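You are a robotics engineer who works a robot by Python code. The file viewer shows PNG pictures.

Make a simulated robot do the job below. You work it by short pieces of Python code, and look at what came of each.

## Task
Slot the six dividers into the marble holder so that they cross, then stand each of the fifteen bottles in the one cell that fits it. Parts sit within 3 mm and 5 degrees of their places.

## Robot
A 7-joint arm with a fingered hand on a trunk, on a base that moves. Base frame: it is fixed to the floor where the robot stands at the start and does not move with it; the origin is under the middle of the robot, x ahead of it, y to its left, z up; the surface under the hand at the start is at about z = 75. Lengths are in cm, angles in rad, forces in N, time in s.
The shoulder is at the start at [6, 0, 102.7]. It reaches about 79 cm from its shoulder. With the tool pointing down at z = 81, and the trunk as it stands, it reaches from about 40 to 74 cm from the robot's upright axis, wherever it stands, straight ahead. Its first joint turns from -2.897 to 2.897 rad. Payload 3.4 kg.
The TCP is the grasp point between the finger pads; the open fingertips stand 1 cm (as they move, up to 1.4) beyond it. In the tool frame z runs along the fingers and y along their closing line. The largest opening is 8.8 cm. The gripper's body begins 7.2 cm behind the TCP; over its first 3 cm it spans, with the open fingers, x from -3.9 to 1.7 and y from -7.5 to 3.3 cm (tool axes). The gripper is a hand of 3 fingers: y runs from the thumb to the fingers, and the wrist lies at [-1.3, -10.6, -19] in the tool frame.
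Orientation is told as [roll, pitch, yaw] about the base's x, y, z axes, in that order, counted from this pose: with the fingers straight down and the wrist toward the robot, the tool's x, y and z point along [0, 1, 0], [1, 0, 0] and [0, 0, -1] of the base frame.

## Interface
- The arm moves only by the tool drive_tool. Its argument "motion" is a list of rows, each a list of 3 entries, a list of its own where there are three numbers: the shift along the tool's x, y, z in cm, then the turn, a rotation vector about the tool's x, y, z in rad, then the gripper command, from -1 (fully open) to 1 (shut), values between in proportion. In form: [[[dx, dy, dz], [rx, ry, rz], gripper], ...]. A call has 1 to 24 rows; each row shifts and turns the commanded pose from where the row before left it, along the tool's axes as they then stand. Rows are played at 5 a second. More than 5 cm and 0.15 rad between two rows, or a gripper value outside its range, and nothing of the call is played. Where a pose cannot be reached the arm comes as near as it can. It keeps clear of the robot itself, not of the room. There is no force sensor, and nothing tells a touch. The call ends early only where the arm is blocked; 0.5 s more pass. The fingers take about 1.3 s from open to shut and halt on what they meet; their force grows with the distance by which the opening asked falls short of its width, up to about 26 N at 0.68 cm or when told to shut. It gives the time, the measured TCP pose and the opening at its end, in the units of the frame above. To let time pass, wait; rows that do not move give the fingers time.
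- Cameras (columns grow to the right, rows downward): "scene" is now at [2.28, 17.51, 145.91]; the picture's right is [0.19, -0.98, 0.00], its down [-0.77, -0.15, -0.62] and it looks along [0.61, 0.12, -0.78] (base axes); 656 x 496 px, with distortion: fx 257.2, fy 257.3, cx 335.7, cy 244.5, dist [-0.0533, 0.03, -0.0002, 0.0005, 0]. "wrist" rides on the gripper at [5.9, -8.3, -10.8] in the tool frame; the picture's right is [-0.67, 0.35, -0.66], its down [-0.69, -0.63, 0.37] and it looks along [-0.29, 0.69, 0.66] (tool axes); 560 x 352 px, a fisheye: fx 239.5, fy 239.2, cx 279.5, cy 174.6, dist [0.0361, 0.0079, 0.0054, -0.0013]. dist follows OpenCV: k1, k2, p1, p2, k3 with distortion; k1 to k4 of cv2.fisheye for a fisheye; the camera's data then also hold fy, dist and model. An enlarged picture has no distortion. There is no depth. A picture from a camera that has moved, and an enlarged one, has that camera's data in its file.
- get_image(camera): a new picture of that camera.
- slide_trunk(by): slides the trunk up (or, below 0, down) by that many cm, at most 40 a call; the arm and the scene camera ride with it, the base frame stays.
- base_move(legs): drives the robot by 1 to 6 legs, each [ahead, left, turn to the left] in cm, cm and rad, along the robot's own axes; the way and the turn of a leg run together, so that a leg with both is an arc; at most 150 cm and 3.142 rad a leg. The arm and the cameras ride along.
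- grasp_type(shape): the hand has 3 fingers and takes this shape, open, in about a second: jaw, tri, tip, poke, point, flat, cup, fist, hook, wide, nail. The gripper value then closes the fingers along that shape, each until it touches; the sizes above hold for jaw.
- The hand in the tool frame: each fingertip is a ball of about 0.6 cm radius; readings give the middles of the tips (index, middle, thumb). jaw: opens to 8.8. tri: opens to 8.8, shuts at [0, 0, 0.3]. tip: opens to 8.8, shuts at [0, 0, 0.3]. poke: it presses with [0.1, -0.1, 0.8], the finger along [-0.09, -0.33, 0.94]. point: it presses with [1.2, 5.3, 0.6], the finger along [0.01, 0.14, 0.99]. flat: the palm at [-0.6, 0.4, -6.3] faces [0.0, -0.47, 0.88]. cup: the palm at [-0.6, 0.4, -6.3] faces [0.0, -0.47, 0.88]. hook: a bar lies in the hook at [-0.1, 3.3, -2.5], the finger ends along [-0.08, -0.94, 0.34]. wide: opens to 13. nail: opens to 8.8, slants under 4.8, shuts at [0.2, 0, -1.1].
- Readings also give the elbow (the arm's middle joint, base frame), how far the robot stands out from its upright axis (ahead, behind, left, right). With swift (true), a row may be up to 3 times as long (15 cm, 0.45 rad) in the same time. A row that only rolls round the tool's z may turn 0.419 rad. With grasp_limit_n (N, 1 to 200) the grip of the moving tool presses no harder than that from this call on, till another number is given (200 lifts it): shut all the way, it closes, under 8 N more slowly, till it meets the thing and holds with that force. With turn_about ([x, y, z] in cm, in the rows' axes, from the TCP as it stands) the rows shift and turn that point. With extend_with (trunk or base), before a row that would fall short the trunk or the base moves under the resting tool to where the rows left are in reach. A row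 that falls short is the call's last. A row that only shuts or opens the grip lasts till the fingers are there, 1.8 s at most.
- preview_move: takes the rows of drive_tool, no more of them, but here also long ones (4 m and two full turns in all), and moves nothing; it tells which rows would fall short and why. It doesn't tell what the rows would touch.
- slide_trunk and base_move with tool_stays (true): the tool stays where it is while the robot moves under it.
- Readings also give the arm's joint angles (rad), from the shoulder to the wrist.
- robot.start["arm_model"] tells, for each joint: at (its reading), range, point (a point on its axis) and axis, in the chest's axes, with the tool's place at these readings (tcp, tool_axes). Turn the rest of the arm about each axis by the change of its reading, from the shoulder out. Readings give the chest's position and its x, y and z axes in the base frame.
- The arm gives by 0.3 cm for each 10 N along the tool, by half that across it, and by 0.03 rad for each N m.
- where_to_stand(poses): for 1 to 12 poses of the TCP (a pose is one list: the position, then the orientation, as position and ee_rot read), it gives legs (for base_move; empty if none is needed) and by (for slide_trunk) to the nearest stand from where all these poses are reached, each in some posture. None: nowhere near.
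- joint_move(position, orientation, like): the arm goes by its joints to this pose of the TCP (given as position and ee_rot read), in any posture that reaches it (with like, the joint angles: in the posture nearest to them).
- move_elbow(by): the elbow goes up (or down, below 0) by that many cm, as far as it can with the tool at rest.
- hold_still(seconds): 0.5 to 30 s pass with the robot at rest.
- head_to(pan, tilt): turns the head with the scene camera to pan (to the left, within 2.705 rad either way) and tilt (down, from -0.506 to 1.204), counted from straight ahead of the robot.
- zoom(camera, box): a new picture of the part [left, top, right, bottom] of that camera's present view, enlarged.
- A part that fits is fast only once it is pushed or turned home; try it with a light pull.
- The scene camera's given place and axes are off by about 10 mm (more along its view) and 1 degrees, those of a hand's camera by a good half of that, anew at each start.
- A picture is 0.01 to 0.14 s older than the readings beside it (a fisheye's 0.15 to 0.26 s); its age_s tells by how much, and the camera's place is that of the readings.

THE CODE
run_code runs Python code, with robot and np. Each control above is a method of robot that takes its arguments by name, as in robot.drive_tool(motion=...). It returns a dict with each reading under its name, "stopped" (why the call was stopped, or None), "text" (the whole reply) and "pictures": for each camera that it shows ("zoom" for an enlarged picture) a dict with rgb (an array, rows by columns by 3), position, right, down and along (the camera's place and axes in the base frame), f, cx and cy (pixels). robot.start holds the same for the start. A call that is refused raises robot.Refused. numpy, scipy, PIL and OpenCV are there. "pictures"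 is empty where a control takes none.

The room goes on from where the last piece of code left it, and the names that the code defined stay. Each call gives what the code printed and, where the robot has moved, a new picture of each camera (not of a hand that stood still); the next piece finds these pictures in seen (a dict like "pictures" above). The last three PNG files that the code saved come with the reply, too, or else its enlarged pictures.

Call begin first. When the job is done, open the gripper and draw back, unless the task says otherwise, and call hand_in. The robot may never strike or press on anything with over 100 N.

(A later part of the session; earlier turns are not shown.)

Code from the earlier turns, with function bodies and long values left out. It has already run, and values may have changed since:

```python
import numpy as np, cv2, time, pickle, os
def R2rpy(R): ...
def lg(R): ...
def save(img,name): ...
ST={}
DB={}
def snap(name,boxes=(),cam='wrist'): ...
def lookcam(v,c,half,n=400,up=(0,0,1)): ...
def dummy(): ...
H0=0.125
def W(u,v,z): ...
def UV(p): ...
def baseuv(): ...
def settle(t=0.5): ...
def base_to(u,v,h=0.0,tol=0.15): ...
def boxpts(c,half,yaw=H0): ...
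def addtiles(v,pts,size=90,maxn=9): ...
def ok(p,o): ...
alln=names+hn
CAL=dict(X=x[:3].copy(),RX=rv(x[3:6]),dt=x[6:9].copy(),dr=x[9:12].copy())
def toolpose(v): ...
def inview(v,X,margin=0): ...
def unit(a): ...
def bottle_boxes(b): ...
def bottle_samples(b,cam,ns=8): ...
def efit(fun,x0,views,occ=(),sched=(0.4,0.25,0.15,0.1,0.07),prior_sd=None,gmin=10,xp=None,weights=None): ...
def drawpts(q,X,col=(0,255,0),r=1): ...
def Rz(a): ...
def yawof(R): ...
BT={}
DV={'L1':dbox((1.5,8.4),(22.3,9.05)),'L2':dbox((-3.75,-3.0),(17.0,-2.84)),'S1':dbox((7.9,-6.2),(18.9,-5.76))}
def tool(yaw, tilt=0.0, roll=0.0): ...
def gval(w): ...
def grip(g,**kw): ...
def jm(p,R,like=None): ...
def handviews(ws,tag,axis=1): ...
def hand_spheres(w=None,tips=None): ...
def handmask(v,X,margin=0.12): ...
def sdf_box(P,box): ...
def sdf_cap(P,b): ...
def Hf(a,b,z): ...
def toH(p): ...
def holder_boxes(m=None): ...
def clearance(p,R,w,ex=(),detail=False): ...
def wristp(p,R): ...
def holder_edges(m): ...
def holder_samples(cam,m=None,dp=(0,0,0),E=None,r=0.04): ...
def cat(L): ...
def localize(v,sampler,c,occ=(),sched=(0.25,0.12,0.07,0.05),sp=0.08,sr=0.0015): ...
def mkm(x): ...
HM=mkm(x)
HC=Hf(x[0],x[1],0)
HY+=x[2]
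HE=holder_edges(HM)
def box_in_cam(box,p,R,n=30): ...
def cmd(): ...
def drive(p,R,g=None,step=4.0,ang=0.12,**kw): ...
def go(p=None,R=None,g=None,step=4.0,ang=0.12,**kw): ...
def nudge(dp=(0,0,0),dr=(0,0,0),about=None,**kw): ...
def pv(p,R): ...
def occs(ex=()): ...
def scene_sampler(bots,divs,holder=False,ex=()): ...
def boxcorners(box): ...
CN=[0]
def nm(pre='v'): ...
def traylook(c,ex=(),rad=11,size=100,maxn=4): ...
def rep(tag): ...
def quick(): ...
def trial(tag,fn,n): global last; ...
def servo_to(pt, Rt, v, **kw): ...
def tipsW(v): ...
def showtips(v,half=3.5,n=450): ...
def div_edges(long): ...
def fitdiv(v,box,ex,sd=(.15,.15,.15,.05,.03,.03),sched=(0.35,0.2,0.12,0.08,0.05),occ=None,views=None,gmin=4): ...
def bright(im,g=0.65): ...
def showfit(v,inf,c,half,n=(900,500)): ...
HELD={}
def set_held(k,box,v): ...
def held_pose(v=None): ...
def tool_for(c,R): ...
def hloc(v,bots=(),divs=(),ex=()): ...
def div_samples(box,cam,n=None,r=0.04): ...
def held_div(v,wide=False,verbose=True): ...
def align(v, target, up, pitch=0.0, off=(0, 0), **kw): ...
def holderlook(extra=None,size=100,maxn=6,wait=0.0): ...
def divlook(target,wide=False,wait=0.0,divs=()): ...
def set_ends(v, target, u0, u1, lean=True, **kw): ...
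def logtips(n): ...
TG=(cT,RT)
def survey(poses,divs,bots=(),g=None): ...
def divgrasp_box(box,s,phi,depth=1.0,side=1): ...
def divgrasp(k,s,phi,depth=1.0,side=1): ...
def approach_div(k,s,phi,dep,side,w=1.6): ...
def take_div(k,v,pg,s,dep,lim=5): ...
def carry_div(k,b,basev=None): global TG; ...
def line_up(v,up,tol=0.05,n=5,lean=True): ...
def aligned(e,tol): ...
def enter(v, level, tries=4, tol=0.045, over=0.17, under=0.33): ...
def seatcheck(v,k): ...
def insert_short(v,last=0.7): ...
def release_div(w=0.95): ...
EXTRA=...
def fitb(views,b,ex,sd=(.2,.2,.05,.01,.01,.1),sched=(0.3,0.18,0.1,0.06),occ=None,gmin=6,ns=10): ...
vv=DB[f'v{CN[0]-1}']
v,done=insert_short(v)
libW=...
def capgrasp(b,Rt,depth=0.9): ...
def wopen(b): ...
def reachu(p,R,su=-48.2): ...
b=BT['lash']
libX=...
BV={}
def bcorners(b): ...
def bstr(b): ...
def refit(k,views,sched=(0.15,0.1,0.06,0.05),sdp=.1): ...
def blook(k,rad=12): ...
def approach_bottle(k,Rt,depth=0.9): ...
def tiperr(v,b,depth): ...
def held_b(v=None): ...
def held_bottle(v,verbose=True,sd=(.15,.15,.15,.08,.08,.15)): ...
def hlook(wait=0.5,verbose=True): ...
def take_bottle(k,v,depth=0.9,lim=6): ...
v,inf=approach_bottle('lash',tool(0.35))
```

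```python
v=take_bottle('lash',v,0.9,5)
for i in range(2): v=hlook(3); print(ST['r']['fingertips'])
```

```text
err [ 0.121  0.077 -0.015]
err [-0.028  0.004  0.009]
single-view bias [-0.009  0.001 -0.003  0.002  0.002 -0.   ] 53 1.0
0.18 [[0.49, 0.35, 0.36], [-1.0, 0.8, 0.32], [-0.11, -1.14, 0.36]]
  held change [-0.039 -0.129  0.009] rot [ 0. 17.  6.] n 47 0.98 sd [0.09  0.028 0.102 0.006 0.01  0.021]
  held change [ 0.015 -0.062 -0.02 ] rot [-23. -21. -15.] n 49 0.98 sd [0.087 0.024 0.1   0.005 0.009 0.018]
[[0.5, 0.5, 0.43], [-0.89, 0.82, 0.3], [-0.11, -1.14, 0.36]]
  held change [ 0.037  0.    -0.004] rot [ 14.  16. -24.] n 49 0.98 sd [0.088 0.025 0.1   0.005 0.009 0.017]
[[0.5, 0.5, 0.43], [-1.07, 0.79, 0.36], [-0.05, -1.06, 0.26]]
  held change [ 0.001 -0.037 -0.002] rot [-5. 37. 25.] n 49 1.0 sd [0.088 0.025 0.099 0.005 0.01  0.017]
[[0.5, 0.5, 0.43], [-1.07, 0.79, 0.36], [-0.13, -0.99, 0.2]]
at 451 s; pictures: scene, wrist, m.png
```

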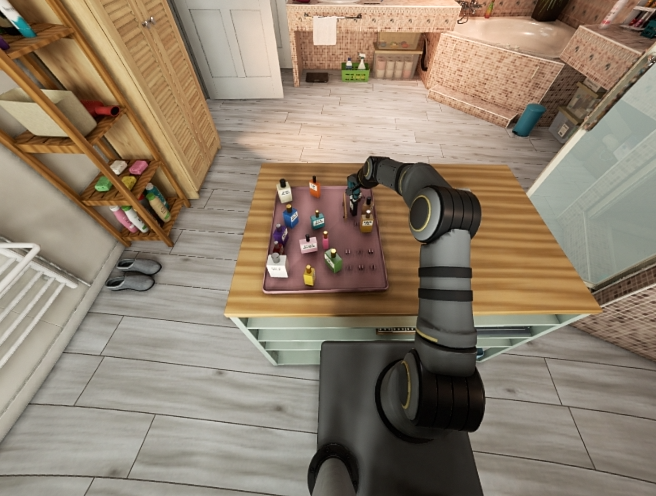

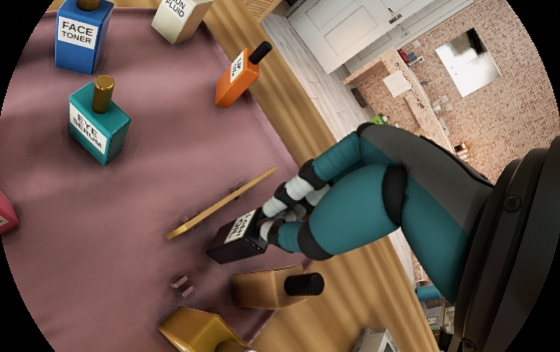

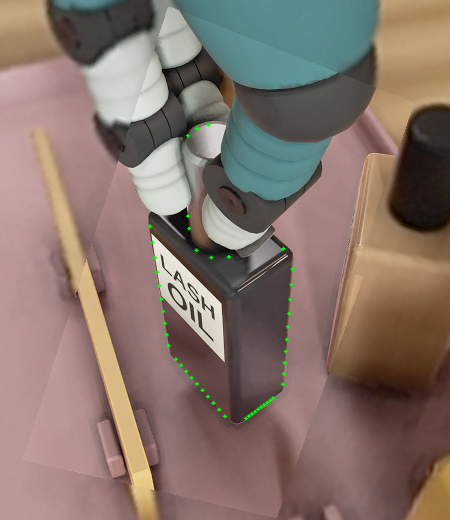

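```python
nudge((0,0,10),step=2.5)
cS,RS=W(-10,-30,75.2),Rz(HY)
pt,Rt=tool_for(cS,RS); print(UV(pt),R2rpy(Rt))
if ok(pt+[0,0,12],Rt):
    go(pt+[0,0,12],Rt); r=go(pt+[0,0,1.5],Rt,step=3); print(r['joint angles'])
    v=hlook(); pt,Rt=tool_for(cS,RS); servo_to(pt+[0,0,0.3],Rt,v)
    v=hlook(); print(bstr(BT['lash']))
    for lim in (5,3,2):
        print('limit',lim); grip(1.0,grasp_limit_n=lim); logtips(20); v=hlook()
bb=BT['lash']; save(showfit(v,v['binf'],bb['c']+[0,0,5],5,(450,520))['rgb'],'m.png')
```

```text
[-10.041 -29.643  83.217] [-0.003 -0.046  0.143]
[1.115, 0.326, 0.693, 2.292, 1.686, 0.124, -2.189]
  held change [ 0.063 -0.004  0.005] rot [  7.  11. -27.] n 46 1.0 sd [0.075 0.04  0.092 0.005 0.009 0.013]
  held change [ 0.005 -0.018 -0.008] rot [ 2.  2. 10.] n 45 1.0 sd [0.079 0.04  0.097 0.005 0.009 0.015]
uv [-10.032 -29.915  75.471] yaw 1.9 L 2.99 W 1.74 H 5.96 hc 2.66 rc 0.62
limit 5
   459.0 [[0.52, 0.37, 0.39], [-0.88, 0.83, 0.34], [0.01, -1.1, 0.23]] 0.11
  held change [ 0.002  0.022 -0.002] rot [17.  2.  2.] n 45 0.93 sd [0.088 0.05  0.097 0.008 0.01  0.019]
limit 3
   470.1 [[0.65, 0.4, 0.42], [-0.92, 0.87, 0.36], [0.01, -1.1, 0.23]] 0.2
   470.6 [[0.52, 0.6, 0.37], [-0.92, 0.87, 0.36], [0.01, -1.1, 0.23]] 0.22
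   472.2 [[0.59, 0.47, 0.39], [-0.92, 0.87, 0.36], [0.01, -1.1, 0.23]] 0.22
  held change [ 0.12  -0.044 -0.097] rot [45.  4. 49.] n 45 0.98 sd [0.113 0.058 0.131 0.007 0.011 0.021]
limit 2
   481.4 [[0.46, 0.53, 0.37], [-0.92, 0.87, 0.36], [0.01, -1.1, 0.23]] 0.12
   481.9 [[0.55, 0.46, 0.34], [-0.92, 0.87, 0.36], [0.02, -1.15, 0.33]] 0.14
   485.5 [[0.55, 0.46, 0.34], [-0.92, 0.87, 0.36], [-0.1, -1.08, 0.35]] 0.13
   488.1 [[0.55, 0.46, 0.34], [-0.92, 0.87, 0.36], [0.05, -1.17, 0.36]] 0.13
  held change [-0.099 -0.029  0.037] rot [-29.  11. -11.] n 45 0.93 sd [0.111 0.059 0.128 0.007 0.012 0.019]
at 492 s; pictures: scene, wrist, m.png
```

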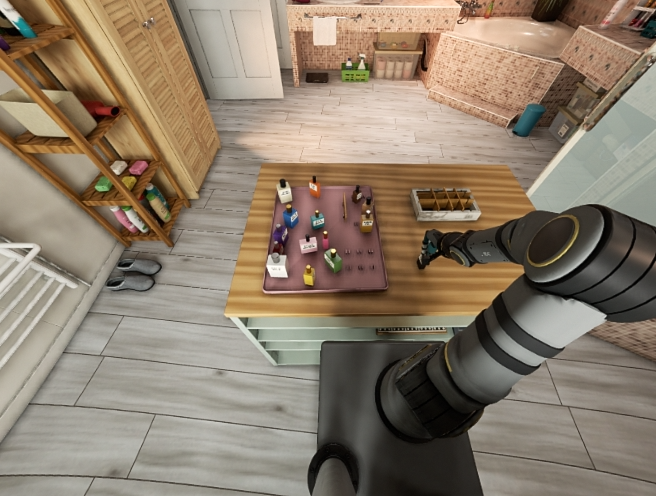

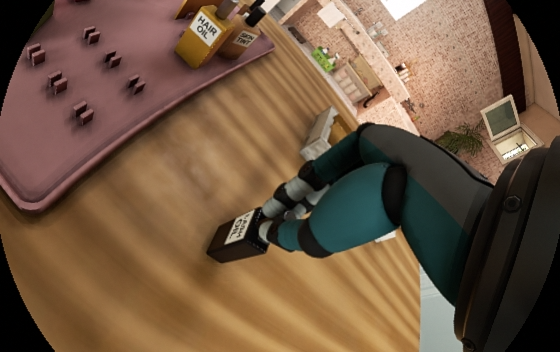

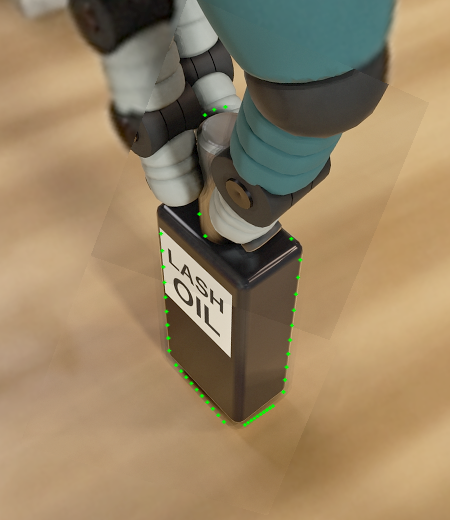

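```python
libY = r'''
def bmove(v,c,R,**kw):
    b=BT[HELD['k']]; return nudge(np.array(c)-b['c'],lg(R@b['R'].T),about=b['c']+(cmd()[0]-toolpose(v)[0]),**kw)
'''
open('lib.py','a').write(libY); exec(libY)
grip(1.0,grasp_limit_n=5); v=hlook()
bmove(v,cS+[0,0,0.0],RS); v=hlook(); print(bstr(BT['lash']),lg(BT['lash']['R']@RS.T))
r=grip(gval(2.2)); settle(1.0); HELD.clear()
b=BT['lash']; b['R']=Rz(yawof(b['R']))
v=blook('lash',16); print(v['loc']); b,inf,x=fitb([v],b,'lash',sd=(.3,.3,.15,.003,.003,.1)); print(bstr(b),inf['n'],inf['inl']); BT['lash']=b
save(showfit(v,inf,b['c']+[0,0,5],5,(450,520))['rgb'],'m.png')
```

```text
held change [ 0.029 -0.037 -0.017] rot [  9. -10.  36.] n 45 0.98 sd [0.079 0.043 0.092 0.006 0.009 0.02 ]
  held change [ 0.042  0.015 -0.035] rot [ 6.  5. -1.] n 45 0.98 sd [0.076 0.049 0.092 0.007 0.009 0.019]
uv [ -9.96  -30.116  75.104] yaw 1.8 L 2.99 W 1.74 H 5.96 hc 2.66 rc 0.62 [ 0.008 -0.001  0.005]
(array([ 0.067,  0.118, -0.012, -0.   ,  0.   , -0.   ]), 28, 1.0)
uv [ -9.97  -30.079  75.117] yaw 5.1 L 2.99 W 1.74 H 5.96 hc 2.66 rc 0.62 54 0.9259259259259259
at 497 s; pictures: scene, wrist, m.png
```

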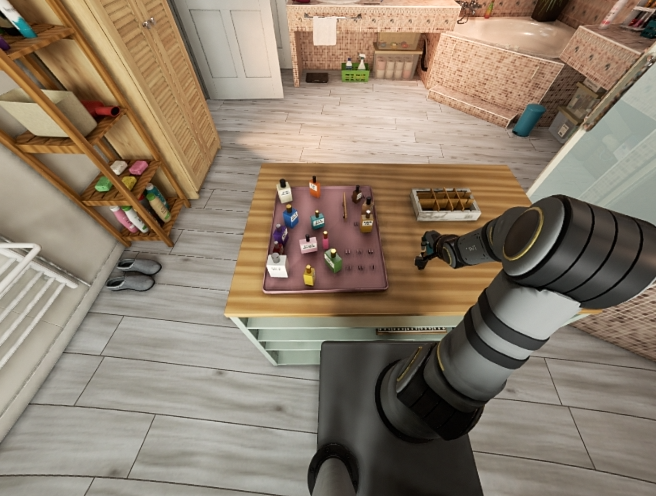

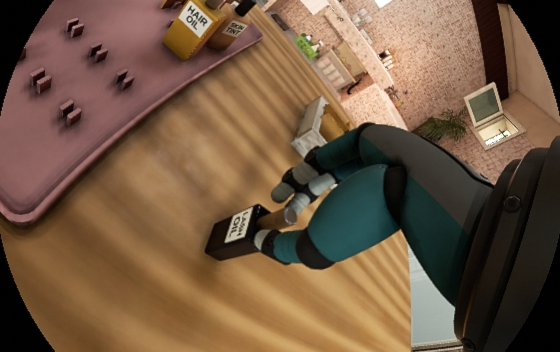

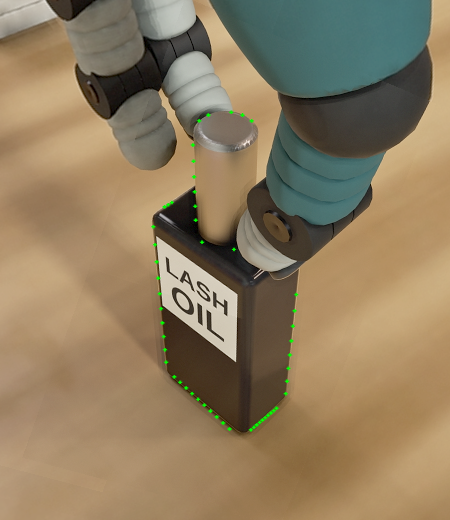

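```python
def plainlook(k):
    settle(0.5); v=snap(nm()); addtiles(v,bcorners(BT[k]),90,4)
    b=dict(BT[k]); b['R']=Rz(yawof(b['R'])); b['c']=np.r_[b['c'][:2],75.12]
    b,inf,x=fitb([v],b,k,sd=(.3,.3,.05,.003,.003,.1)); BT[k]=b; return v
for g,lim in ((1.0,2.5),(gval(0.7),200),(gval(0.55),4)):
    v=plainlook('lash'); e=tiperr(v,BT['lash'],0.9)
    if np.linalg.norm(e)>0.1: nudge(e); v=plainlook('lash')
    set_held('lash',(BT['lash']['c'],BT['lash']['R']),v)
    print('grip',g,lim,tiperr(v,BT['lash'],0.9)); r=grip(g,grasp_limit_n=lim); r=settle(1.0); print(r['fingertips'],r['grip_width'])
    nudge((0,0,0.35)); v=hlook(); logtips(20); v=hlook()
    b=BT['lash']; bmove(v,np.r_[b['c'][:2],75.15],Rz(yawof(b['R']))); v=hlook(verbose=False); grip(gval(2.2)); HELD.clear()
v=plainlook('lash'); print(bstr(BT['lash'])); dummy()
```

```text
grip 1.0 2.5 [ 0.015 -0.015  0.091]
[[0.52, 0.46, 0.45], [-0.93, 0.8, 0.42], [0.03, -1.09, 0.32]] 0.33
  held change [-0.066 -0.149 -0.014] rot [  7. -12.   7.] n 46 0.96 sd [0.076 0.05  0.088 0.007 0.009 0.024]
   502.9 [[0.52, 0.46, 0.45], [-0.93, 0.8, 0.42], [0.07, -1.07, 0.3]] 0.31
   505.4 [[0.52, 0.46, 0.45], [-0.93, 0.8, 0.42], [-0.04, -1.16, 0.26]] 0.3
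  held change [ 0.09  -0.085 -0.134] rot [18. 13. 13.] n 48 0.98 sd [0.094 0.059 0.111 0.006 0.01  0.019]
grip 0.8409090909090909 200 [-0.058  0.04   0.019]
[[0.47, 1.01, 0.32], [-0.83, 0.98, 0.36], [0.08, -1.03, 0.16]] 0.78
  held change [ 0.109 -0.148  0.054] rot [11. 16. 85.] n 54 0.93 sd [0.132 0.072 0.13  0.007 0.014 0.017]
   521.5 [[0.49, 0.93, 0.34], [-0.89, 1.05, 0.26], [-0.06, -0.91, 0.23]] 0.78
   522.0 [[0.49, 0.93, 0.34], [-0.94, 0.96, 0.37], [-0.09, -0.85, 0.22]] 0.64
   522.5 [[0.51, 0.97, 0.36], [-0.93, 0.97, 0.34], [-0.02, -0.99, 0.31]] 0.68
   523.0 [[0.51, 0.97, 0.36], [-0.86, 1.02, 0.48], [0.06, -1.1, 0.33]] 0.58
  held change [ 0.154 -0.07  -0.238] rot [-6. -8. 88.] n 53 0.94 sd [0.107 0.065 0.104 0.007 0.012 0.02 ]
grip 0.875 4 [-0.05   0.035  0.031]
[[0.48, 0.71, 0.34], [-1.02, 0.91, 0.25], [-0.04, -1.12, 0.14]] 0.84
  held change [ 0.071 -0.138 -0.04 ] rot [21. 45. 44.] n 52 0.98 sd [0.099 0.067 0.096 0.009 0.012 0.021]
   539.9 [[0.48, 0.71, 0.34], [-1.02, 0.91, 0.25], [-0.04, -1.12, 0.14]] 0.84
  held change [ 0.01  -0.024 -0.004] rot [-0.  5. -1.] n 52 1.0 sd [0.069 0.045 0.071 0.006 0.009 0.022]
uv [ -9.928 -30.048  75.104] yaw 17.3 L 2.99 W 1.74 H 5.96 hc 2.66 rc 0.62
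at 553 s; pictures: scene, wrist, dummy.png
```

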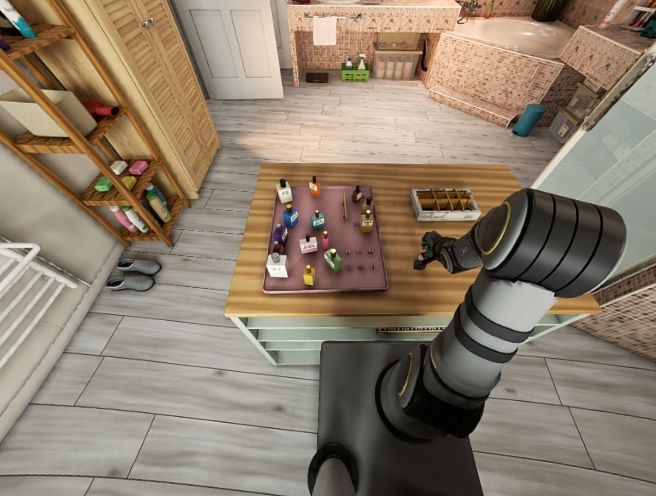

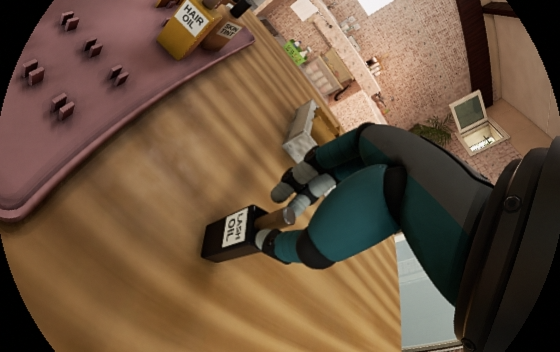

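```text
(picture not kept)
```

```python
nudge((0,0,3),step=1.5); nudge((0,0,11))
v=snap(nm()); addtiles(v,bcorners(BT['lash']),90,2); BV['lash']=[v]
r=jm(W(2,-18,98),tool(-0.5,0.2)); print(r['joint angles'])
r=base_to(-54.2,0); print(baseuv()); settle()
v,pg,Rg=approach_div('S1',1.3,0.55,0.9,-1,w=1.5); dummy()
```

```text
[-0.935, 0.314, -0.937, 1.904, -0.38, 0.33, 0.962]
[-54.196   0.38   -0.001]
clear [('skin_body', 1.97), ('table', 2.3), ('brow_body', 2.53), ('skin', 2.95)]
[-0.553, 1.197, -0.929, 1.115, 0.148, 0.653, 1.897] [-25.455  11.261 109.98 ] 1.74
(array([ 0.123, -0.101,  0.019,  0.   , -0.   , -0.   ]), 145, 0.9379310344827586) tips
 [[ 1.642 -1.414  4.073]
 [ 0.311 -1.284  3.337]
 [ 1.226  1.426  4.008]]
fit [-0.004  0.002 -0.057  0.014 -0.     0.001] 65 1.0
at 566 s; pictures: scene, wrist, dummy.png
```

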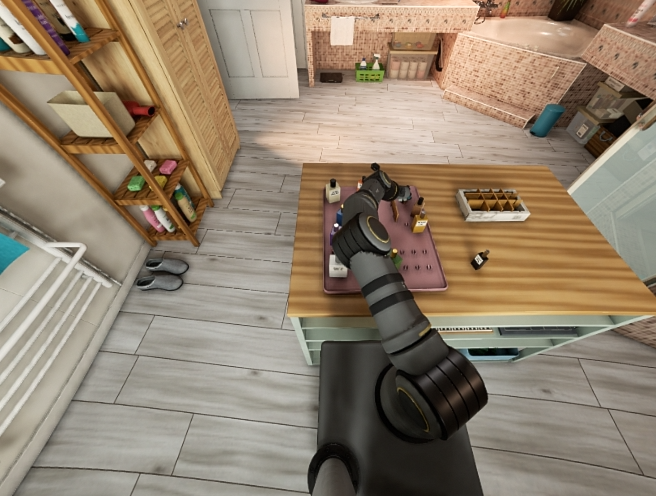

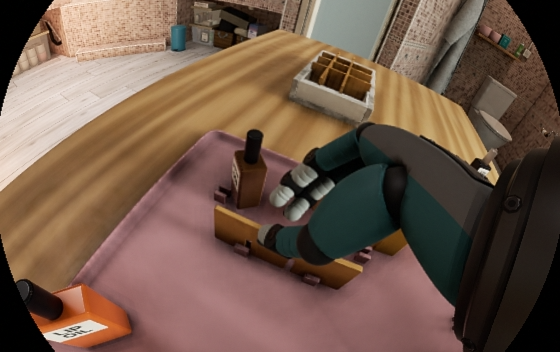

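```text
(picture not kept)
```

```python
v=take_div('S1',v,pg,1.3,0.9,lim=4)
v=carry_div('S1',HM['sb'][3])
```

```text
err [-0.009  0.034 -0.057]
0.06 [[0.5, 0.46, 0.36], [-1.06, 0.52, 0.38], [-0.07, -0.77, 0.2]]
  held change [ 0.106  0.249 -0.117] [ 74. -23. -68.] n 68 0.97
[[0.5, 0.46, 0.36], [-1.0, 0.33, 0.38], [0.08, -0.81, 0.28]]
wrist [  6.112 -41.072  95.064]
base [-54.43  -41.588  -0.016]
[-0.4, 1.285, -0.908, 0.888, 0.12, 0.679, 1.806] [-23.786 -34.655 107.95 ]
  t 579.7 ends(along,across,up) [-0.09  0.13  6.19] [-0.09  0.16  6.21] lean 0.036 fit 69 0.99 loc [ 0.05 -0.02  0.05] (65, 0.86) tip depth 0.76
at 580 s; pictures: scene, wrist, m.png
```

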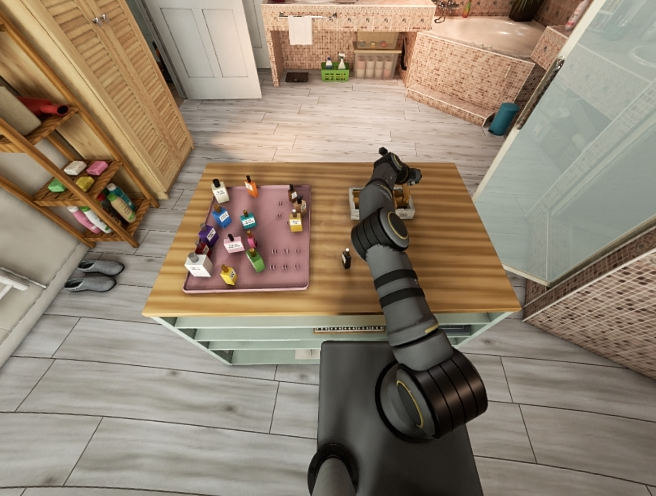

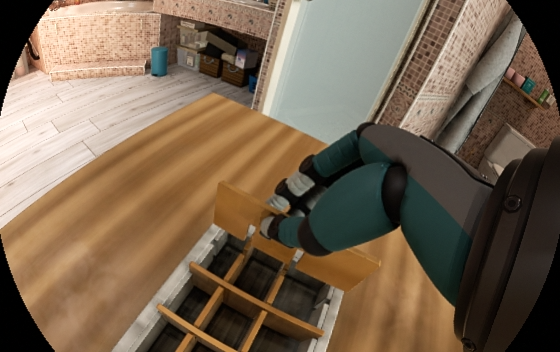

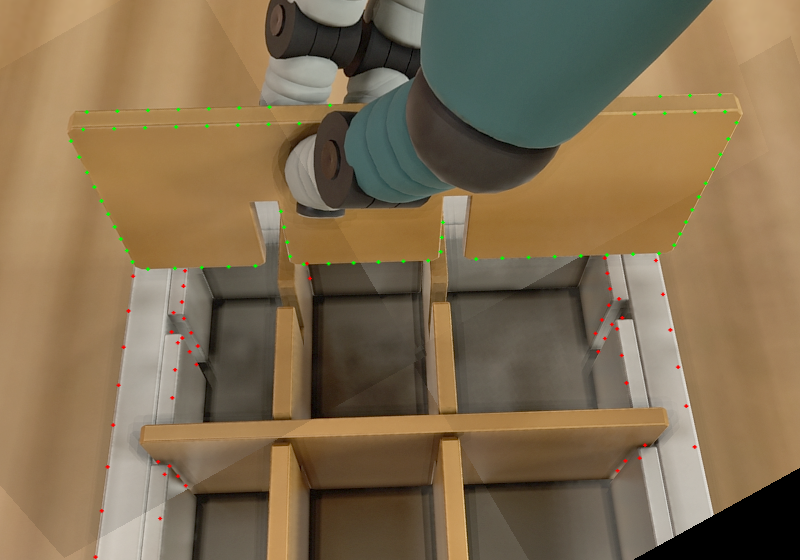

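```python
v,done=insert_short(v,0.7); print(done)
if done: release_div()
```

```text
t 581.0 ends(along,across,up) [-0.02  0.01  4.62] [-0.02  0.12  4.53] lean 0.029 fit 69 1.0 loc [-0.06 -0.08 -0.05] (57, 0.95) tip depth 0.75
  t 582.9 ends(along,across,up) [ 0.   -0.03  4.64] [ 0.   -0.01  4.64] lean 0.004 fit 69 1.0 loc [-0.01 -0.02 -0.01] (55, 1.0) tip depth 0.75
  t 584.1 ends(along,across,up) [-0.04 -0.01  3.14] [-0.04 -0.03  3.09] lean 0.013 fit 66 1.0 loc [ 0.07 -0.02  0.02] (51, 0.94) tip depth 0.76
  t 585.2 ends(along,across,up) [-0.02 -0.02  2.63] [-0.02 -0.03  2.64] lean 0.002 fit 63 1.0 loc [ 0.04 -0.06 -0.02] (51, 0.88) tip depth 0.76
  t 586.4 ends(along,across,up) [0.03 0.08 1.85] [0.03 0.09 1.94] lean 0.007 fit 58 1.0 loc [0.05 0.   0.04] (43, 1.0) tip depth 0.76
  t 588.0 ends(along,across,up) [0.04 0.02 0.65] [0.04 0.09 0.83] lean -0.004 fit 51 1.0 loc [ 0.02 -0.06  0.04] (55, 0.93) tip depth 0.83
[[('L2', 0.05), ('L1', 0.61), ('holder', 0.95)], [('L2', 0.03), ('L1', 0.66), ('holder', 0.68)]]
True
[[0.43, 1.0, 0.21], [-1.06, 0.83, 0.39], [-0.04, -1.02, 0.22]]
S1 top corners [-5.578 -7.877 80.559] [ 5.581 -7.862 80.501] 71 1.0
at 592 s; pictures: scene, wrist, m.png
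```

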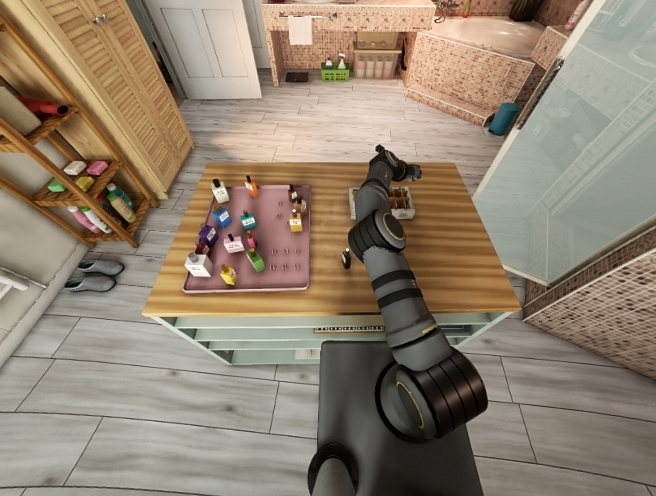

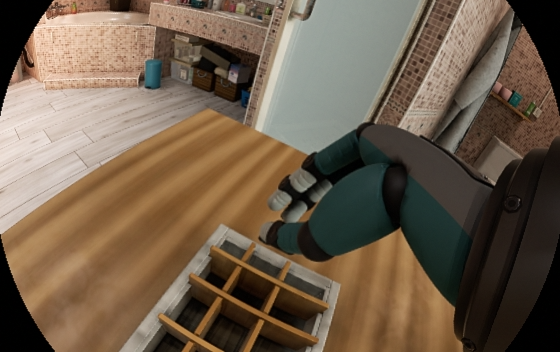

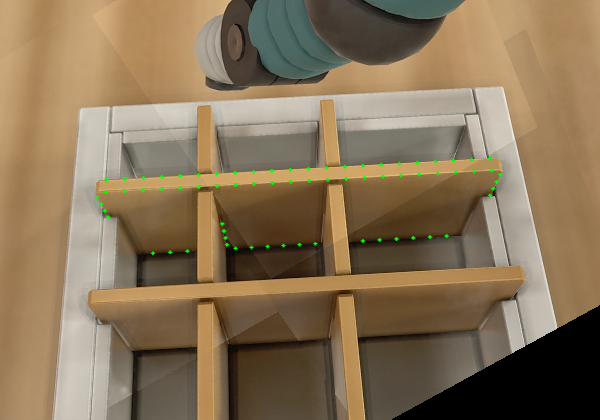

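```python
nudge((0,0,5))
SP=[(W(10,-42,93),tool(-0.5,0)),(W(12,-47,92),tool(-0.1,0)),(W(11,-52,92),tool(0.5,0)),(W(6,-56,92),tool(1.0,0))]
vs=survey(SP,['L1','L2','S4','S3','S2','S1'],g=gval(7))
save(bright(lookcam(vs[2],Hf(0,0,79),13,(1000,600))['rgb'],0.8),'m.png')
pickle.dump(dict(BT=BT,DV=DV,CAL=CAL,HM=HM,HC=HC,HY=HY),open('state.pkl','wb'))
```

```text
loc [ 0.03  0.03 -0.06] (110, 0.86)
loc [-0.01 -0.02 -0.02] (136, 0.94)
loc [-0.01 -0.05  0.03] (137, 0.91)
loc [-0.1  -0.01  0.01] (96, 0.99)
L1 top corners [-0.944 10.45  80.585] [ -0.965 -10.35   80.536] lean 0.002 429 0.99
L2 top corners [ 2.563 10.442 80.561] [  2.562 -10.358  80.551] lean 0.003 398 1.0
S4 top corners [-5.608  4.326 80.557] [ 5.552  4.317 80.58 ] lean -0.017 223 1.0
S3 top corners [-5.609 -0.695 80.563] [ 5.551 -0.683 80.57 ] lean -0.009 220 0.96
S2 top corners [-5.619 -4.672 80.563] [ 5.541 -4.674 80.574] lean -0.010 224 0.99
S1 top corners [-5.618 -7.88  80.556] [ 5.542 -7.854 80.565] lean -0.012 206 0.98
at 602 s; pictures: scene, wrist, m.png
```

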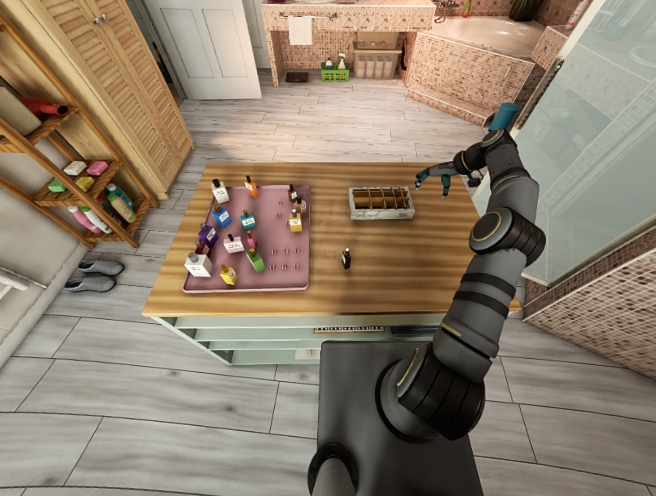

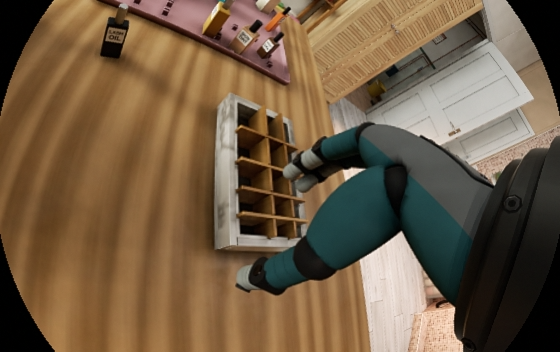

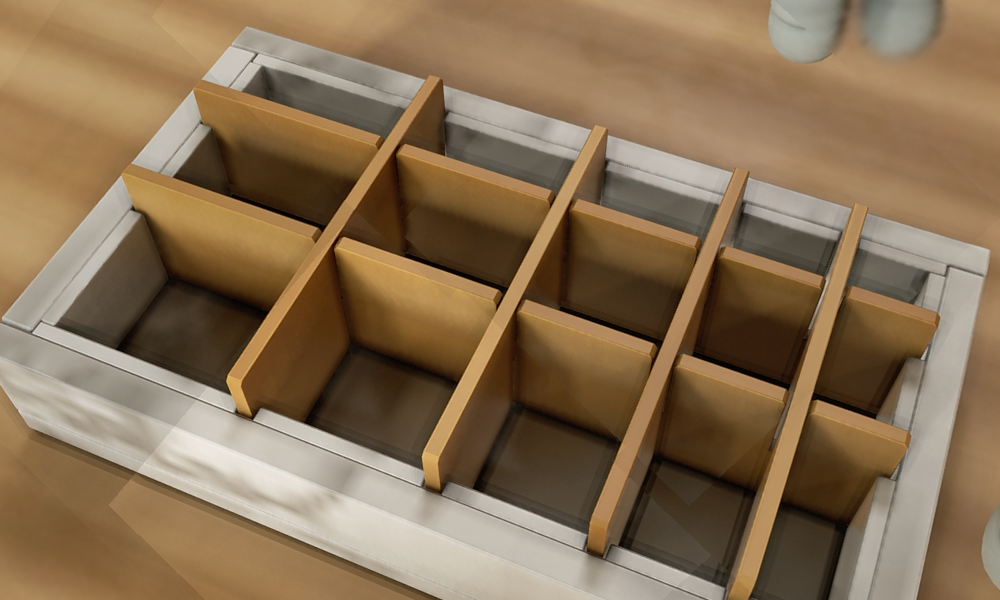

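```python
libZ = r'''
ROWA=[-3.23,0.81,4.045]; COLB=[7.285,1.79,-2.705,-6.307,-9.094]
CELL={'milk':(0,0,1),'sun':(0,1,1),'toner':(0,2,0),'hair':(0,3,0),'lipoil':(0,4,0),
      'fig':(1,0,1),'night':(1,1,1),'skin':(1,2,1),'nailoil':(1,3,0),'lash':(1,4,0),
      'rose':(2,0,1),'eye':(2,1,1),'nailcol':(2,2,1),'brow':(2,3,1),'gloss':(2,4,0)}
def celltarget(k,Rnear=None):
    r,c,lb=CELL[k]; R=Rz(HY+(np.pi/2 if lb else 0))
    if Rnear is not None and (R[:,0]@Rnear[:,0])<0: R=R@Rz(np.pi)
    return Hf(ROWA[r],COLB[c],HM['zf']),R
def placed(k):
    o=dict(BT[k]); o['c'],o['R']=celltarget(k); return o
def options(k,yaws=np.arange(-1.6,1.61,0.1),tilts=(0,0.08,0.15,0.25),depth=0.85,lim=56.2,needpick=True):
    b=BT[k]; pb=placed(k); out=[]
    for yaw in yaws:
        for t in tilts:
            Rp=tool(yaw,t); pp=capgrasp(pb,Rp,depth)
            if reachu(pp,Rp)>lim: continue
            BT[k]=pb; cpl=clearance(pp,Rp,2*b['rc']+0.5,[k],True); BT[k]=b
            cpl=[c for c in cpl if c[0]!=k+'_body'][0]
            d=yawof(b['R'])-yawof(pb['R']); y=(yaw+d+np.pi/2)%np.pi-np.pi/2; Rk=Rz(y-yaw)@Rp; pk=capgrasp(b,Rk,depth)
            cpk=[c for c in clearance(pk,Rk,wopen(b),[k],True) if c[0]!=k+'_body'][0]
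            if needpick and reachu(pk,Rk)>lim: continue
            out.append(dict(yaw=round(float(yaw),2),tilt=t,pyaw=round(float(y),2),cpl=cpl,cpk=cpk,rpl=round(reachu(pp,Rp),1),rpk=round(reachu(pk,Rk),1),Rk=Rk))
            break
    out.sort(key=lambda o:-(min(o['cpl'][1],1.0)+0.5*min(o['cpk'][1],1.0)-2*o['tilt']-0.1*abs(o['yaw'])-0.05*abs(o['pyaw'])))
    return out
def ostr(o): return {a:b for a,b in o.items() if a!='Rk'}
'''
open('lib.py','a').write(libZ); exec(libZ)
saveBT={k:dict(b) for k,b in BT.items()}
order=['gloss','brow','nailcol','eye','rose','lash','nailoil','skin','night','fig','lipoil','hair','toner','sun','milk']
for k in order:
    o=options(k)
    print(k,[ostr(a) for a in o[:1]] if o else ('NO PICK',[ostr(a) for a in options(k,needpick=False)[:1]]))
    BT[k]=placed(k)
BT.update(saveBT)
```

```text
gloss [{'yaw': 0.0, 'tilt': 0.15, 'pyaw': -0.04, 'cpl': ('L2', 1.29), 'cpk': ('rose_body', 2.19), 'rpl': 55.5, 'rpk': 32.2}]
brow [{'yaw': -0.1, 'tilt': 0.25, 'pyaw': 0.63, 'cpl': ('gloss', 1.01), 'cpk': ('skin_body', 2.63), 'rpl': 53.7, 'rpk': 56.1}]
nailcol [{'yaw': 0.0, 'tilt': 0.15, 'pyaw': 1.41, 'cpl': ('L2', 1.64), 'cpk': ('milk_body', 2.5), 'rpl': 55.3, 'rpk': 40.3}]
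eye [{'yaw': 0.0, 'tilt': 0.15, 'pyaw': 0.39, 'cpl': ('L2', 1.21), 'cpk': ('toner_body', 4.9), 'rpl': 55.2, 'rpk': 42.6}]
rose [{'yaw': 0.0, 'tilt': 0.15, 'pyaw': 0.19, 'cpl': ('L2', 1.44), 'cpk': ('fig_body', 5.09), 'rpl': 55.0, 'rpk': 31.3}]
lash [{'yaw': -1.0, 'tilt': 0.15, 'pyaw': -0.72, 'cpl': ('gloss', 1.02), 'cpk': ('table', 6.42), 'rpl': 56.1, 'rpk': 26.9}]
nailoil [{'yaw': -0.6, 'tilt': 0, 'pyaw': -0.84, 'cpl': ('brow', 0.09), 'cpk': ('fig', 3.78), 'rpl': 56.1, 'rpk': 24.6}]
skin [{'yaw': -0.7, 'tilt': 0.08, 'pyaw': 0.32, 'cpl': ('nailcol', 0.3), 'cpk': ('hair_body', 2.98), 'rpl': 55.0, 'rpk': 49.7}]
night [{'yaw': -0.8, 'tilt': 0.08, 'pyaw': 0.48, 'cpl': ('eye', 0.72), 'cpk': ('toner_body', 3.83), 'rpl': 55.6, 'rpk': 38.0}]
fig [{'yaw': -1.0, 'tilt': 0.15, 'pyaw': 1.17, 'cpl': ('night', 0.93), 'cpk': ('table', 6.46), 'rpl': 55.7, 'rpk': 36.6}]
lipoil ('NO PICK', [{'yaw': -0.8, 'tilt': 0, 'pyaw': 0.14, 'cpl': ('lash', 1.06), 'cpk': ('table', 7.51), 'rpl': 53.3, 'rpk': 59.9}])
hair [{'yaw': 0.8, 'tilt': 0, 'pyaw': -0.72, 'cpl': ('lipoil', 0.85), 'cpk': ('table', 7.7), 'rpl': 54.9, 'rpk': 44.2}]
toner [{'yaw': 0.9, 'tilt': 0, 'pyaw': 0.32, 'cpl': ('hair_body', 0.86), 'cpk': ('table', 7.32), 'rpl': 55.7, 'rpk': 45.7}]
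sun [{'yaw': -0.7, 'tilt': 0.15, 'pyaw': -0.33, 'cpl': ('night', 0.83), 'cpk': ('table', 7.24), 'rpl': 49.6, 'rpk': 55.1}]
milk [{'yaw': -0.8, 'tilt': 0, 'pyaw': -0.85, 'cpl': ('fig', 1.04), 'cpk': ('table', 7.73), 'rpl': 52.9, 'rpk': 27.7}]
at 602 s; pictures: none, as the robot has not moved
```

```python
libAA = r'''
def hand_pts(p,R,w):
    S=np.vstack([hand_spheres(w),EXTRA]); return p+S[:,:3]@R.T,S[:,3]
def bclear(P,r,b): return min((sdf_box(P,bottle_boxes(b)[0])-r).min(),(sdf_cap(P,b)-r).min())
def table_opts(k,keys,depth=0.8,lim=56.2):
    b=BT[k]; pb=placed(k); out=[]
    for yaw in np.arange(-1.5,1.51,0.1):
        for fam,t in [(0,0)]+[(f,t) for f in(0,1) for t in(0.08,0.15,0.22,0.3)]:
            Rp=tool(yaw,t) if fam==0 else Rz(yaw)@tool(0,t); pp=capgrasp(pb,Rp,depth)
            if reachu(pp,Rp)>lim: continue
            d=yawof(b['R'])-yawof(pb['R']); y=(yaw+d+np.pi/2)%np.pi-np.pi/2; Rk=Rz(y-yaw)@Rp; pk=capgrasp(b,Rk,depth)
            if reachu(pk,Rk)>lim: continue
            P,r=hand_pts(pp,Rp,2*b['rc']+0.45); Q,r2=hand_pts(pk,Rk,wopen(b))
            fixed=min((sdf_box(P,x)-r).min() for x in DV.values())
            out.append(dict(yaw=round(float(yaw),2),fam=fam,tilt=t,pyaw=round(float(y),2),Rk=Rk,rpl=round(reachu(pp,Rp),1),rpk=round(reachu(pk,Rk),1),fixed=fixed,
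              cp=np.array([bclear(P,r,placed(j)) if j!=k else 9 for j in keys]),ck=np.array([bclear(Q,r2,BT[j]) if j!=k else 9 for j in keys])))
    return out
def plan(keys,done=()):
    allk=list(keys)+list(done); n=len(keys); N=1<<n; bits=((np.arange(N)[:,None]>>np.arange(n))&1).astype(bool); cost=[];arg=[];OP=[]
    for i,k in enumerate(keys):
        O=table_opts(k,allk); OP.append(O); best=np.full(N,1e9); ba_=np.zeros(N,int)
        for m,o in enumerate(O):
            f=min([o['fixed']]+list(o['cp'][n:]))
            cp=np.minimum(np.where(bits,o['cp'][:n],9).min(1),f); ck=np.where(~bits,o['ck'][:n],9).min(1)
            c=3*np.exp(-cp/0.3)+3*np.exp(-ck/0.3)+1.5*o['tilt']+3*o['tilt']**2+0.08*o['yaw']**2+0.05*o['pyaw']**2
            u=c<best; best[u]=c[u]; ba_[u]=m
        cost.append(best); arg.append(ba_)
    V=np.full(N,1e9); V[N-1]=0; nx=np.zeros(N,int)
    for s in range(N-2,-1,-1):
        for i in range(n):
            if not s>>i&1:
                c=cost[i][s]+V[s|1<<i]
                if c<V[s]: V[s]=c; nx[s]=i
    s=0; res=[]
    while s!=N-1:
        i=nx[s]; o=OP[i][arg[i][s]]; cp=min([o['fixed']]+list(o['cp'][n:])+list(o['cp'][:n][bits[s]])); ck=o['ck'][:n][~bits[s]].min()
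        print(f"{keys[i]:8s} yaw {o['yaw']:5.2f} fam {o['fam']} tilt {o['tilt']:.2f} pick yaw {o['pyaw']:5.2f} reach {o['rpk']} {o['rpl']} clear pick {ck:.2f} place {cp:.2f}")
        res.append((keys[i],o)); s|=1<<i
    return res
'''
open('lib.py','a').write(libAA); exec(libAA)
t=time.time(); PL=plan(order); print(time.time()-t)
```

```text
brow     yaw -0.30 fam 0 tilt 0.15 pick yaw  0.43 reach 56.0 55.5 clear pick 2.99 place 1.53
nailcol  yaw -0.20 fam 0 tilt 0.15 pick yaw  1.21 reach 38.2 55.3 clear pick 2.12 place 1.59
lipoil   yaw -0.80 fam 1 tilt 0.22 pick yaw  0.14 reach 56.1 50.6 clear pick 7.48 place 2.78
hair     yaw  0.30 fam 0 tilt 0.00 pick yaw -1.22 reach 48.2 51.7 clear pick 4.08 place 1.70
toner    yaw  0.30 fam 0 tilt 0.00 pick yaw -0.28 reach 44.9 51.6 clear pick 3.98 place 1.73
milk     yaw  0.00 fam 0 tilt 0.00 pick yaw -0.05 reach 24.9 50.5 clear pick 6.04 place 3.33
rose     yaw -0.10 fam 0 tilt 0.15 pick yaw  0.09 reach 31.0 55.0 clear pick 3.72 place 1.50
sun      yaw -0.30 fam 1 tilt 0.08 pick yaw  0.07 reach 56.0 49.3 clear pick 9.00 place 1.87
skin     yaw -1.00 fam 0 tilt 0.15 pick yaw  0.02 reach 48.1 55.9 clear pick 9.00 place 0.92
fig      yaw -0.90 fam 0 tilt 0.08 pick yaw  1.27 reach 36.9 56.1 clear pick 4.48 place 0.68
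gloss    yaw  0.00 fam 0 tilt 0.15 pick yaw -0.04 reach 32.2 55.5 clear pick 5.78 place 1.34
nailoil  yaw -0.80 fam 0 tilt 0.08 pick yaw -1.04 reach 24.7 55.8 clear pick 9.00 place 0.54
lash     yaw -0.60 fam 0 tilt 0.08 pick yaw -0.32 reach 26.4 54.7 clear pick 9.00 place 0.58
eye      yaw -0.20 fam 0 tilt 0.15 pick yaw  0.19 reach 41.8 55.2 clear pick 9.00 place 1.27
night    yaw -0.80 fam 0 tilt 0.08 pick yaw  0.48 reach 38.0 55.6 clear pick 9.00 place 0.75
26.143675804138184
at 602 s; pictures: none, as the robot has not moved
```

```python
libAB = r'''
def grid_sampler(ex=()):
    base=scene_sampler([],list(DV),True,ex)
    def f(cam):
        o=base(cam); o[3]=o[3]&((o[0][:,2]>79.6)|(np.arange(len(o[0]))>=len(o[0])-len(HE[0]))); return o
    return f
def gloc(v):
    x,inf=localize(v,grid_sampler(),Hf(0,0,79)); v['loc']=(x,inf['n'],round(inf['inl'],2)); v['linf']=inf
def berr(b):
    c,R=TG; d=toH(b['c'])-toH(c); w=lg(b['R']@R.T)@Rz(HY)
    return np.r_[d,w]
def cell_look(wait=0.5,wide=False):
    k=HELD['k']; settle(wait); v=snap(nm('k')); BT[k]=held_b(v)
    c=TG[0]; hc=toH(c)
    addtiles(v,boxpts(Hf(0,np.clip(hc[1],-3,3),79.5),[6.6,8.5,1.0],HY),120,4); addtiles(v,bcorners(BT[k]),110,2)
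    gloc(v); b,inf=held_bottle(v,False,sd=(.12,.12,.08,.06,.06,.12))
    if wide or inf['inl']<0.85: b,inf=held_bottle(v,True)
    e=v['e']=berr(b); T=(tipsW(v).mean(0)-b['c'])@b['R']
    print('  t',ST['r']['time_s'],'a,b,up',np.round(e[:3],2),'lean,yaw',np.round(e[3:]*1000).astype(int),'fit',inf['n'],round(inf['inl'],2),'loc',v['loc'][1:],'depth %.2f'%(b['H']+b['hc']-T[2]))
    return v
def bset(v,up,off=(0,0),rot=True,**kw):
    c,R=TG; return bmove(v,c+Rz(HY)@np.array([off[0],off[1],up]),R if rot else BT[HELD['k']]['R'],**kw)
def corner_err(e,k,off=(0,0)):
    b=BT[k]; lb=CELL[k][2]; ha,hb=(b['W']/2,b['L']/2) if lb else (b['L']/2,b['W']/2)
    return max(abs(e[0]-off[0])+abs(e[5])*hb,abs(e[1]-off[1])+abs(e[5])*ha)
def benter(v,level,off=(0,0),tries=3,tol=0.075,over=0.25,under=0.45):
    k=HELD['k']
    for t in range(tries):
        for i in range(6):
            e=v['e']
            if e[2]<level-0.3: return v,True
            if corner_err(e,k,off)<tol+0.006*i and np.abs(e[3:5]).max()<0.025 and level+0.05<e[2]<level+over+0.25: break
            bset(v,level+over,off); v=cell_look()
        bset(v,level-under,off); v=cell_look()
        if v['e'][2]<level-0.22 and np.abs(v['e'][3:5]).max()<0.06: return v,True
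        print('  caught, easing up'); nudge((0,0,0.6)); v=cell_look(wide=True)
    return v,False
def walloff(k):
    r,c,_=CELL[k]; return np.array([[-1,0,1][r],[1,0,0,0,-1][c]],float)
def best_base_v(p,R): return float(UV(wristp(p,R))[1])
def goto_base(vv,u=-54.1):
    bu=baseuv()
    if abs(vv-bu[1])>4 or abs(bu[0]-u)>0.5: base_to(u,vv); settle(); print('base',baseuv())
def carry_bottle(k,Rplace=None):
    global TG
    b=BT[k]; cp,cR=cmd(); nudge((0,0,87.5-b['c'][2]),step=2.5)
    cands=[(celltarget(k)[0],celltarget(k)[1]@Rz(a)) for a in(0,np.pi)]
    TG=min(cands,key=lambda t:np.linalg.norm(lg(tool_for(*t)[1]@Rplace.T)))
    pt,Rt=tool_for(*TG); vb=best_base_v(pt,Rt); print('place yaw',R2rpy(Rt)-[0,0,H0],'reach',round(reachu(pt,Rt),1))
    z=cmd()[0][2]; go(W(4,baseuv()[1]+UV(pt)[1]-vb,z),Rt,ang=0.1)
    goto_base(vb)
    if not(ok(np.r_[pt[:2],z],Rt) and ok(pt,Rt)): raise RuntimeError('reach')
    r=go(np.r_[pt[:2],z],Rt); v=cell_look(wide=True); print(r['joint angles'],UV(r['elbow']))
    bset(v,7.2,step=2); v=cell_look(); return v
def insert_bottle(v):
    k=HELD['k']; wo=walloff(k)
    v,done=benter(v,4.37,0.05*wo)
    if not done: return v,False
    if wo.any():
        v,done=benter(v,2.94,-0.02*wo,tol=0.1)
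        if not done: return v,False
    bset(v,1.6); v=cell_look()
    if abs(v['e'][2]-1.6)>0.35: return v,False
    bset(v,0.12); v=cell_look()
    print([c for c in clearance(*toolpose(v),2*BT[k]['rc']+0.45,[k],True) if c[0]!=k+'_body'][:2])
    return v,v['e'][2]<0.35
def release_bottle(show=True):
    k=HELD['k']; b=BT[k]; r=grip(gval(2*b['rc']+0.5)); settle(0.5); HELD.clear()
    b=dict(b); b['c'],b['R']=TG[0].copy(),TG[1].copy(); BT[k]=b
    nudge((0,0,2.2),step=1.1); nudge((0,0,3.0)); settle(0.5)
    v=snap(nm('k')); addtiles(v,boxpts(Hf(0,np.clip(toH(TG[0])[1],-3,3),79.5),[6.6,8.5,1.0],HY),120,4); addtiles(v,bcorners(b),110,2); gloc(v)
    b,inf,x=fitb([v],b,k,sd=(.1,.1,.15,.01,.01,.04),sched=(0.25,0.15,0.08,0.05)); e=berr(b); BT[k]=b; b['placed']=True
    print(k,'placed a,b,up',np.round(e[:3],2),'lean,yaw',np.round(e[3:]*1000).astype(int),inf['n'],round(inf['inl'],2))
    if show: save(showfit(v,inf,b['c']+[0,0,5],7,(500,420))['rgb'],'m.png')
    nudge((0,0,95-cmd()[0][2]))
    pickle.dump(dict(BT=BT,DV=DV,CAL=CAL,HM=HM,HC=HC,HY=HY),open('state.pkl','wb'))
def Rplace_of(o): return tool(o['yaw'],o['tilt']) if o['fam']==0 else Rz(o['yaw'])@tool(0,o['tilt'])
def fetch(k,o,depth=0.8,lim=5):
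    Rk=o['Rk']; pg=capgrasp(BT[k],Rk,depth); vb=best_base_v(pg,Rk); rr=reachu(pg,Rk)
    slack=np.sqrt(max(53**2-rr**2,0))*0.8; vb=float(np.clip(baseuv()[1],vb-slack,vb+slack))
    go(W(4,baseuv()[1],97),None,gval(wopen(BT[k])))
    goto_base(vb)
    v,inf=approach_bottle(k,Rk,depth)
    return v
'''
open('lib.py','a').write(libAB); exec(libAB)
PLD=dict(PL)
go(W(4,-44,97),tool(0.4,0.1))
k='brow'; v=fetch(k,PLD[k]); v=take_bottle(k,v,0.8,5)
```

```text
base [-54.321 -17.948   0.005]
clear [('brow_body', 0.96), ('skin_body', 2.99), ('skin', 3.15), ('table', 5.84)]
[0.091, 1.183, 0.278, 0.592, 0.185, 0.696, -0.579] [-23.065 -19.214 109.53 ] 2.14
uv [ 19.039 -10.616  75.49 ] yaw 133.2 L 2.57 W 2.11 H 5.09 hc 2.64 rc 0.60
uv [ 19.037 -10.621  75.49 ] yaw 133.1 L 2.57 W 2.12 H 5.10 hc 2.64 rc 0.60 520 0.95 loc (69, 0.9565217391304348)
err [-0.098  0.129 -0.119]
err [-0.02  -0.016  0.067]
single-view bias [-0.016 -0.014  0.036 -0.004  0.011 -0.002] 50 1.0
0.08 [[0.58, 0.7, 0.4], [-0.96, 0.82, 0.46], [-0.05, -0.93, 0.33]]
  held change [ 0.077 -0.018  0.076] rot [  7.  66. -24.] n 50 1.0 sd [0.106 0.021 0.1   0.007 0.014 0.027]
  held change [ 0.077  0.065 -0.113] rot [ 40. -61. -13.] n 48 0.98 sd [0.114 0.023 0.117 0.006 0.013 0.023]
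[[0.58, 0.7, 0.4], [-0.96, 0.82, 0.46], [-0.05, -0.93, 0.33]]
at 618 s; pictures: scene, wrist, m.png
```

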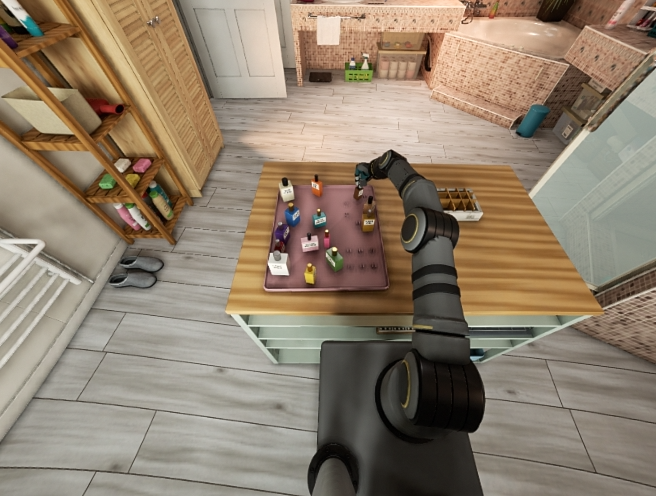

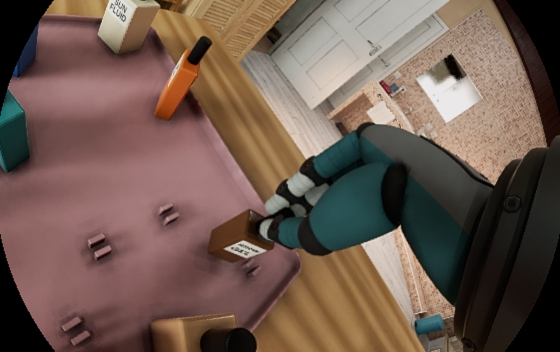

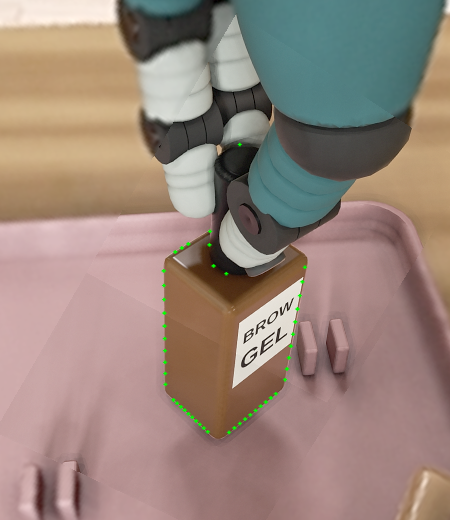

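```python
v=carry_bottle(k,Rplace_of(PLD[k]))
q=showfit(v,v['binf'],BT[k]['c']+[0,0,1],9,(800,640)); drawpts(q,v['linf']['info'][0][1],(255,0,0),1.3); save(q['rgb'],'m.png')
```

```text
place yaw [ 0.002 -0.131 -0.262] reach 55.8
base [-54.494 -47.154   0.006]
  held change [ 0.011 -0.01  -0.013] rot [1. 1. 0.] n 51 0.98 sd [0.067 0.053 0.078 0.008 0.008 0.018]
  t 625.8 a,b,up [ 0.08 -0.31 11.28] lean,yaw [-23 -12  31] fit 51 0.98 loc (383, 0.96) depth 0.88
[-0.075, 1.091, -0.293, 0.595, 0.077, 0.719, 0.267] [-23.465 -45.812 111.86 ]
  t 627.5 a,b,up [0.07 0.05 7.11] lean,yaw [  8 -16 -39] fit 49 0.94 loc (367, 0.97) depth 0.91
at 628 s; pictures: scene, wrist, m.png
```

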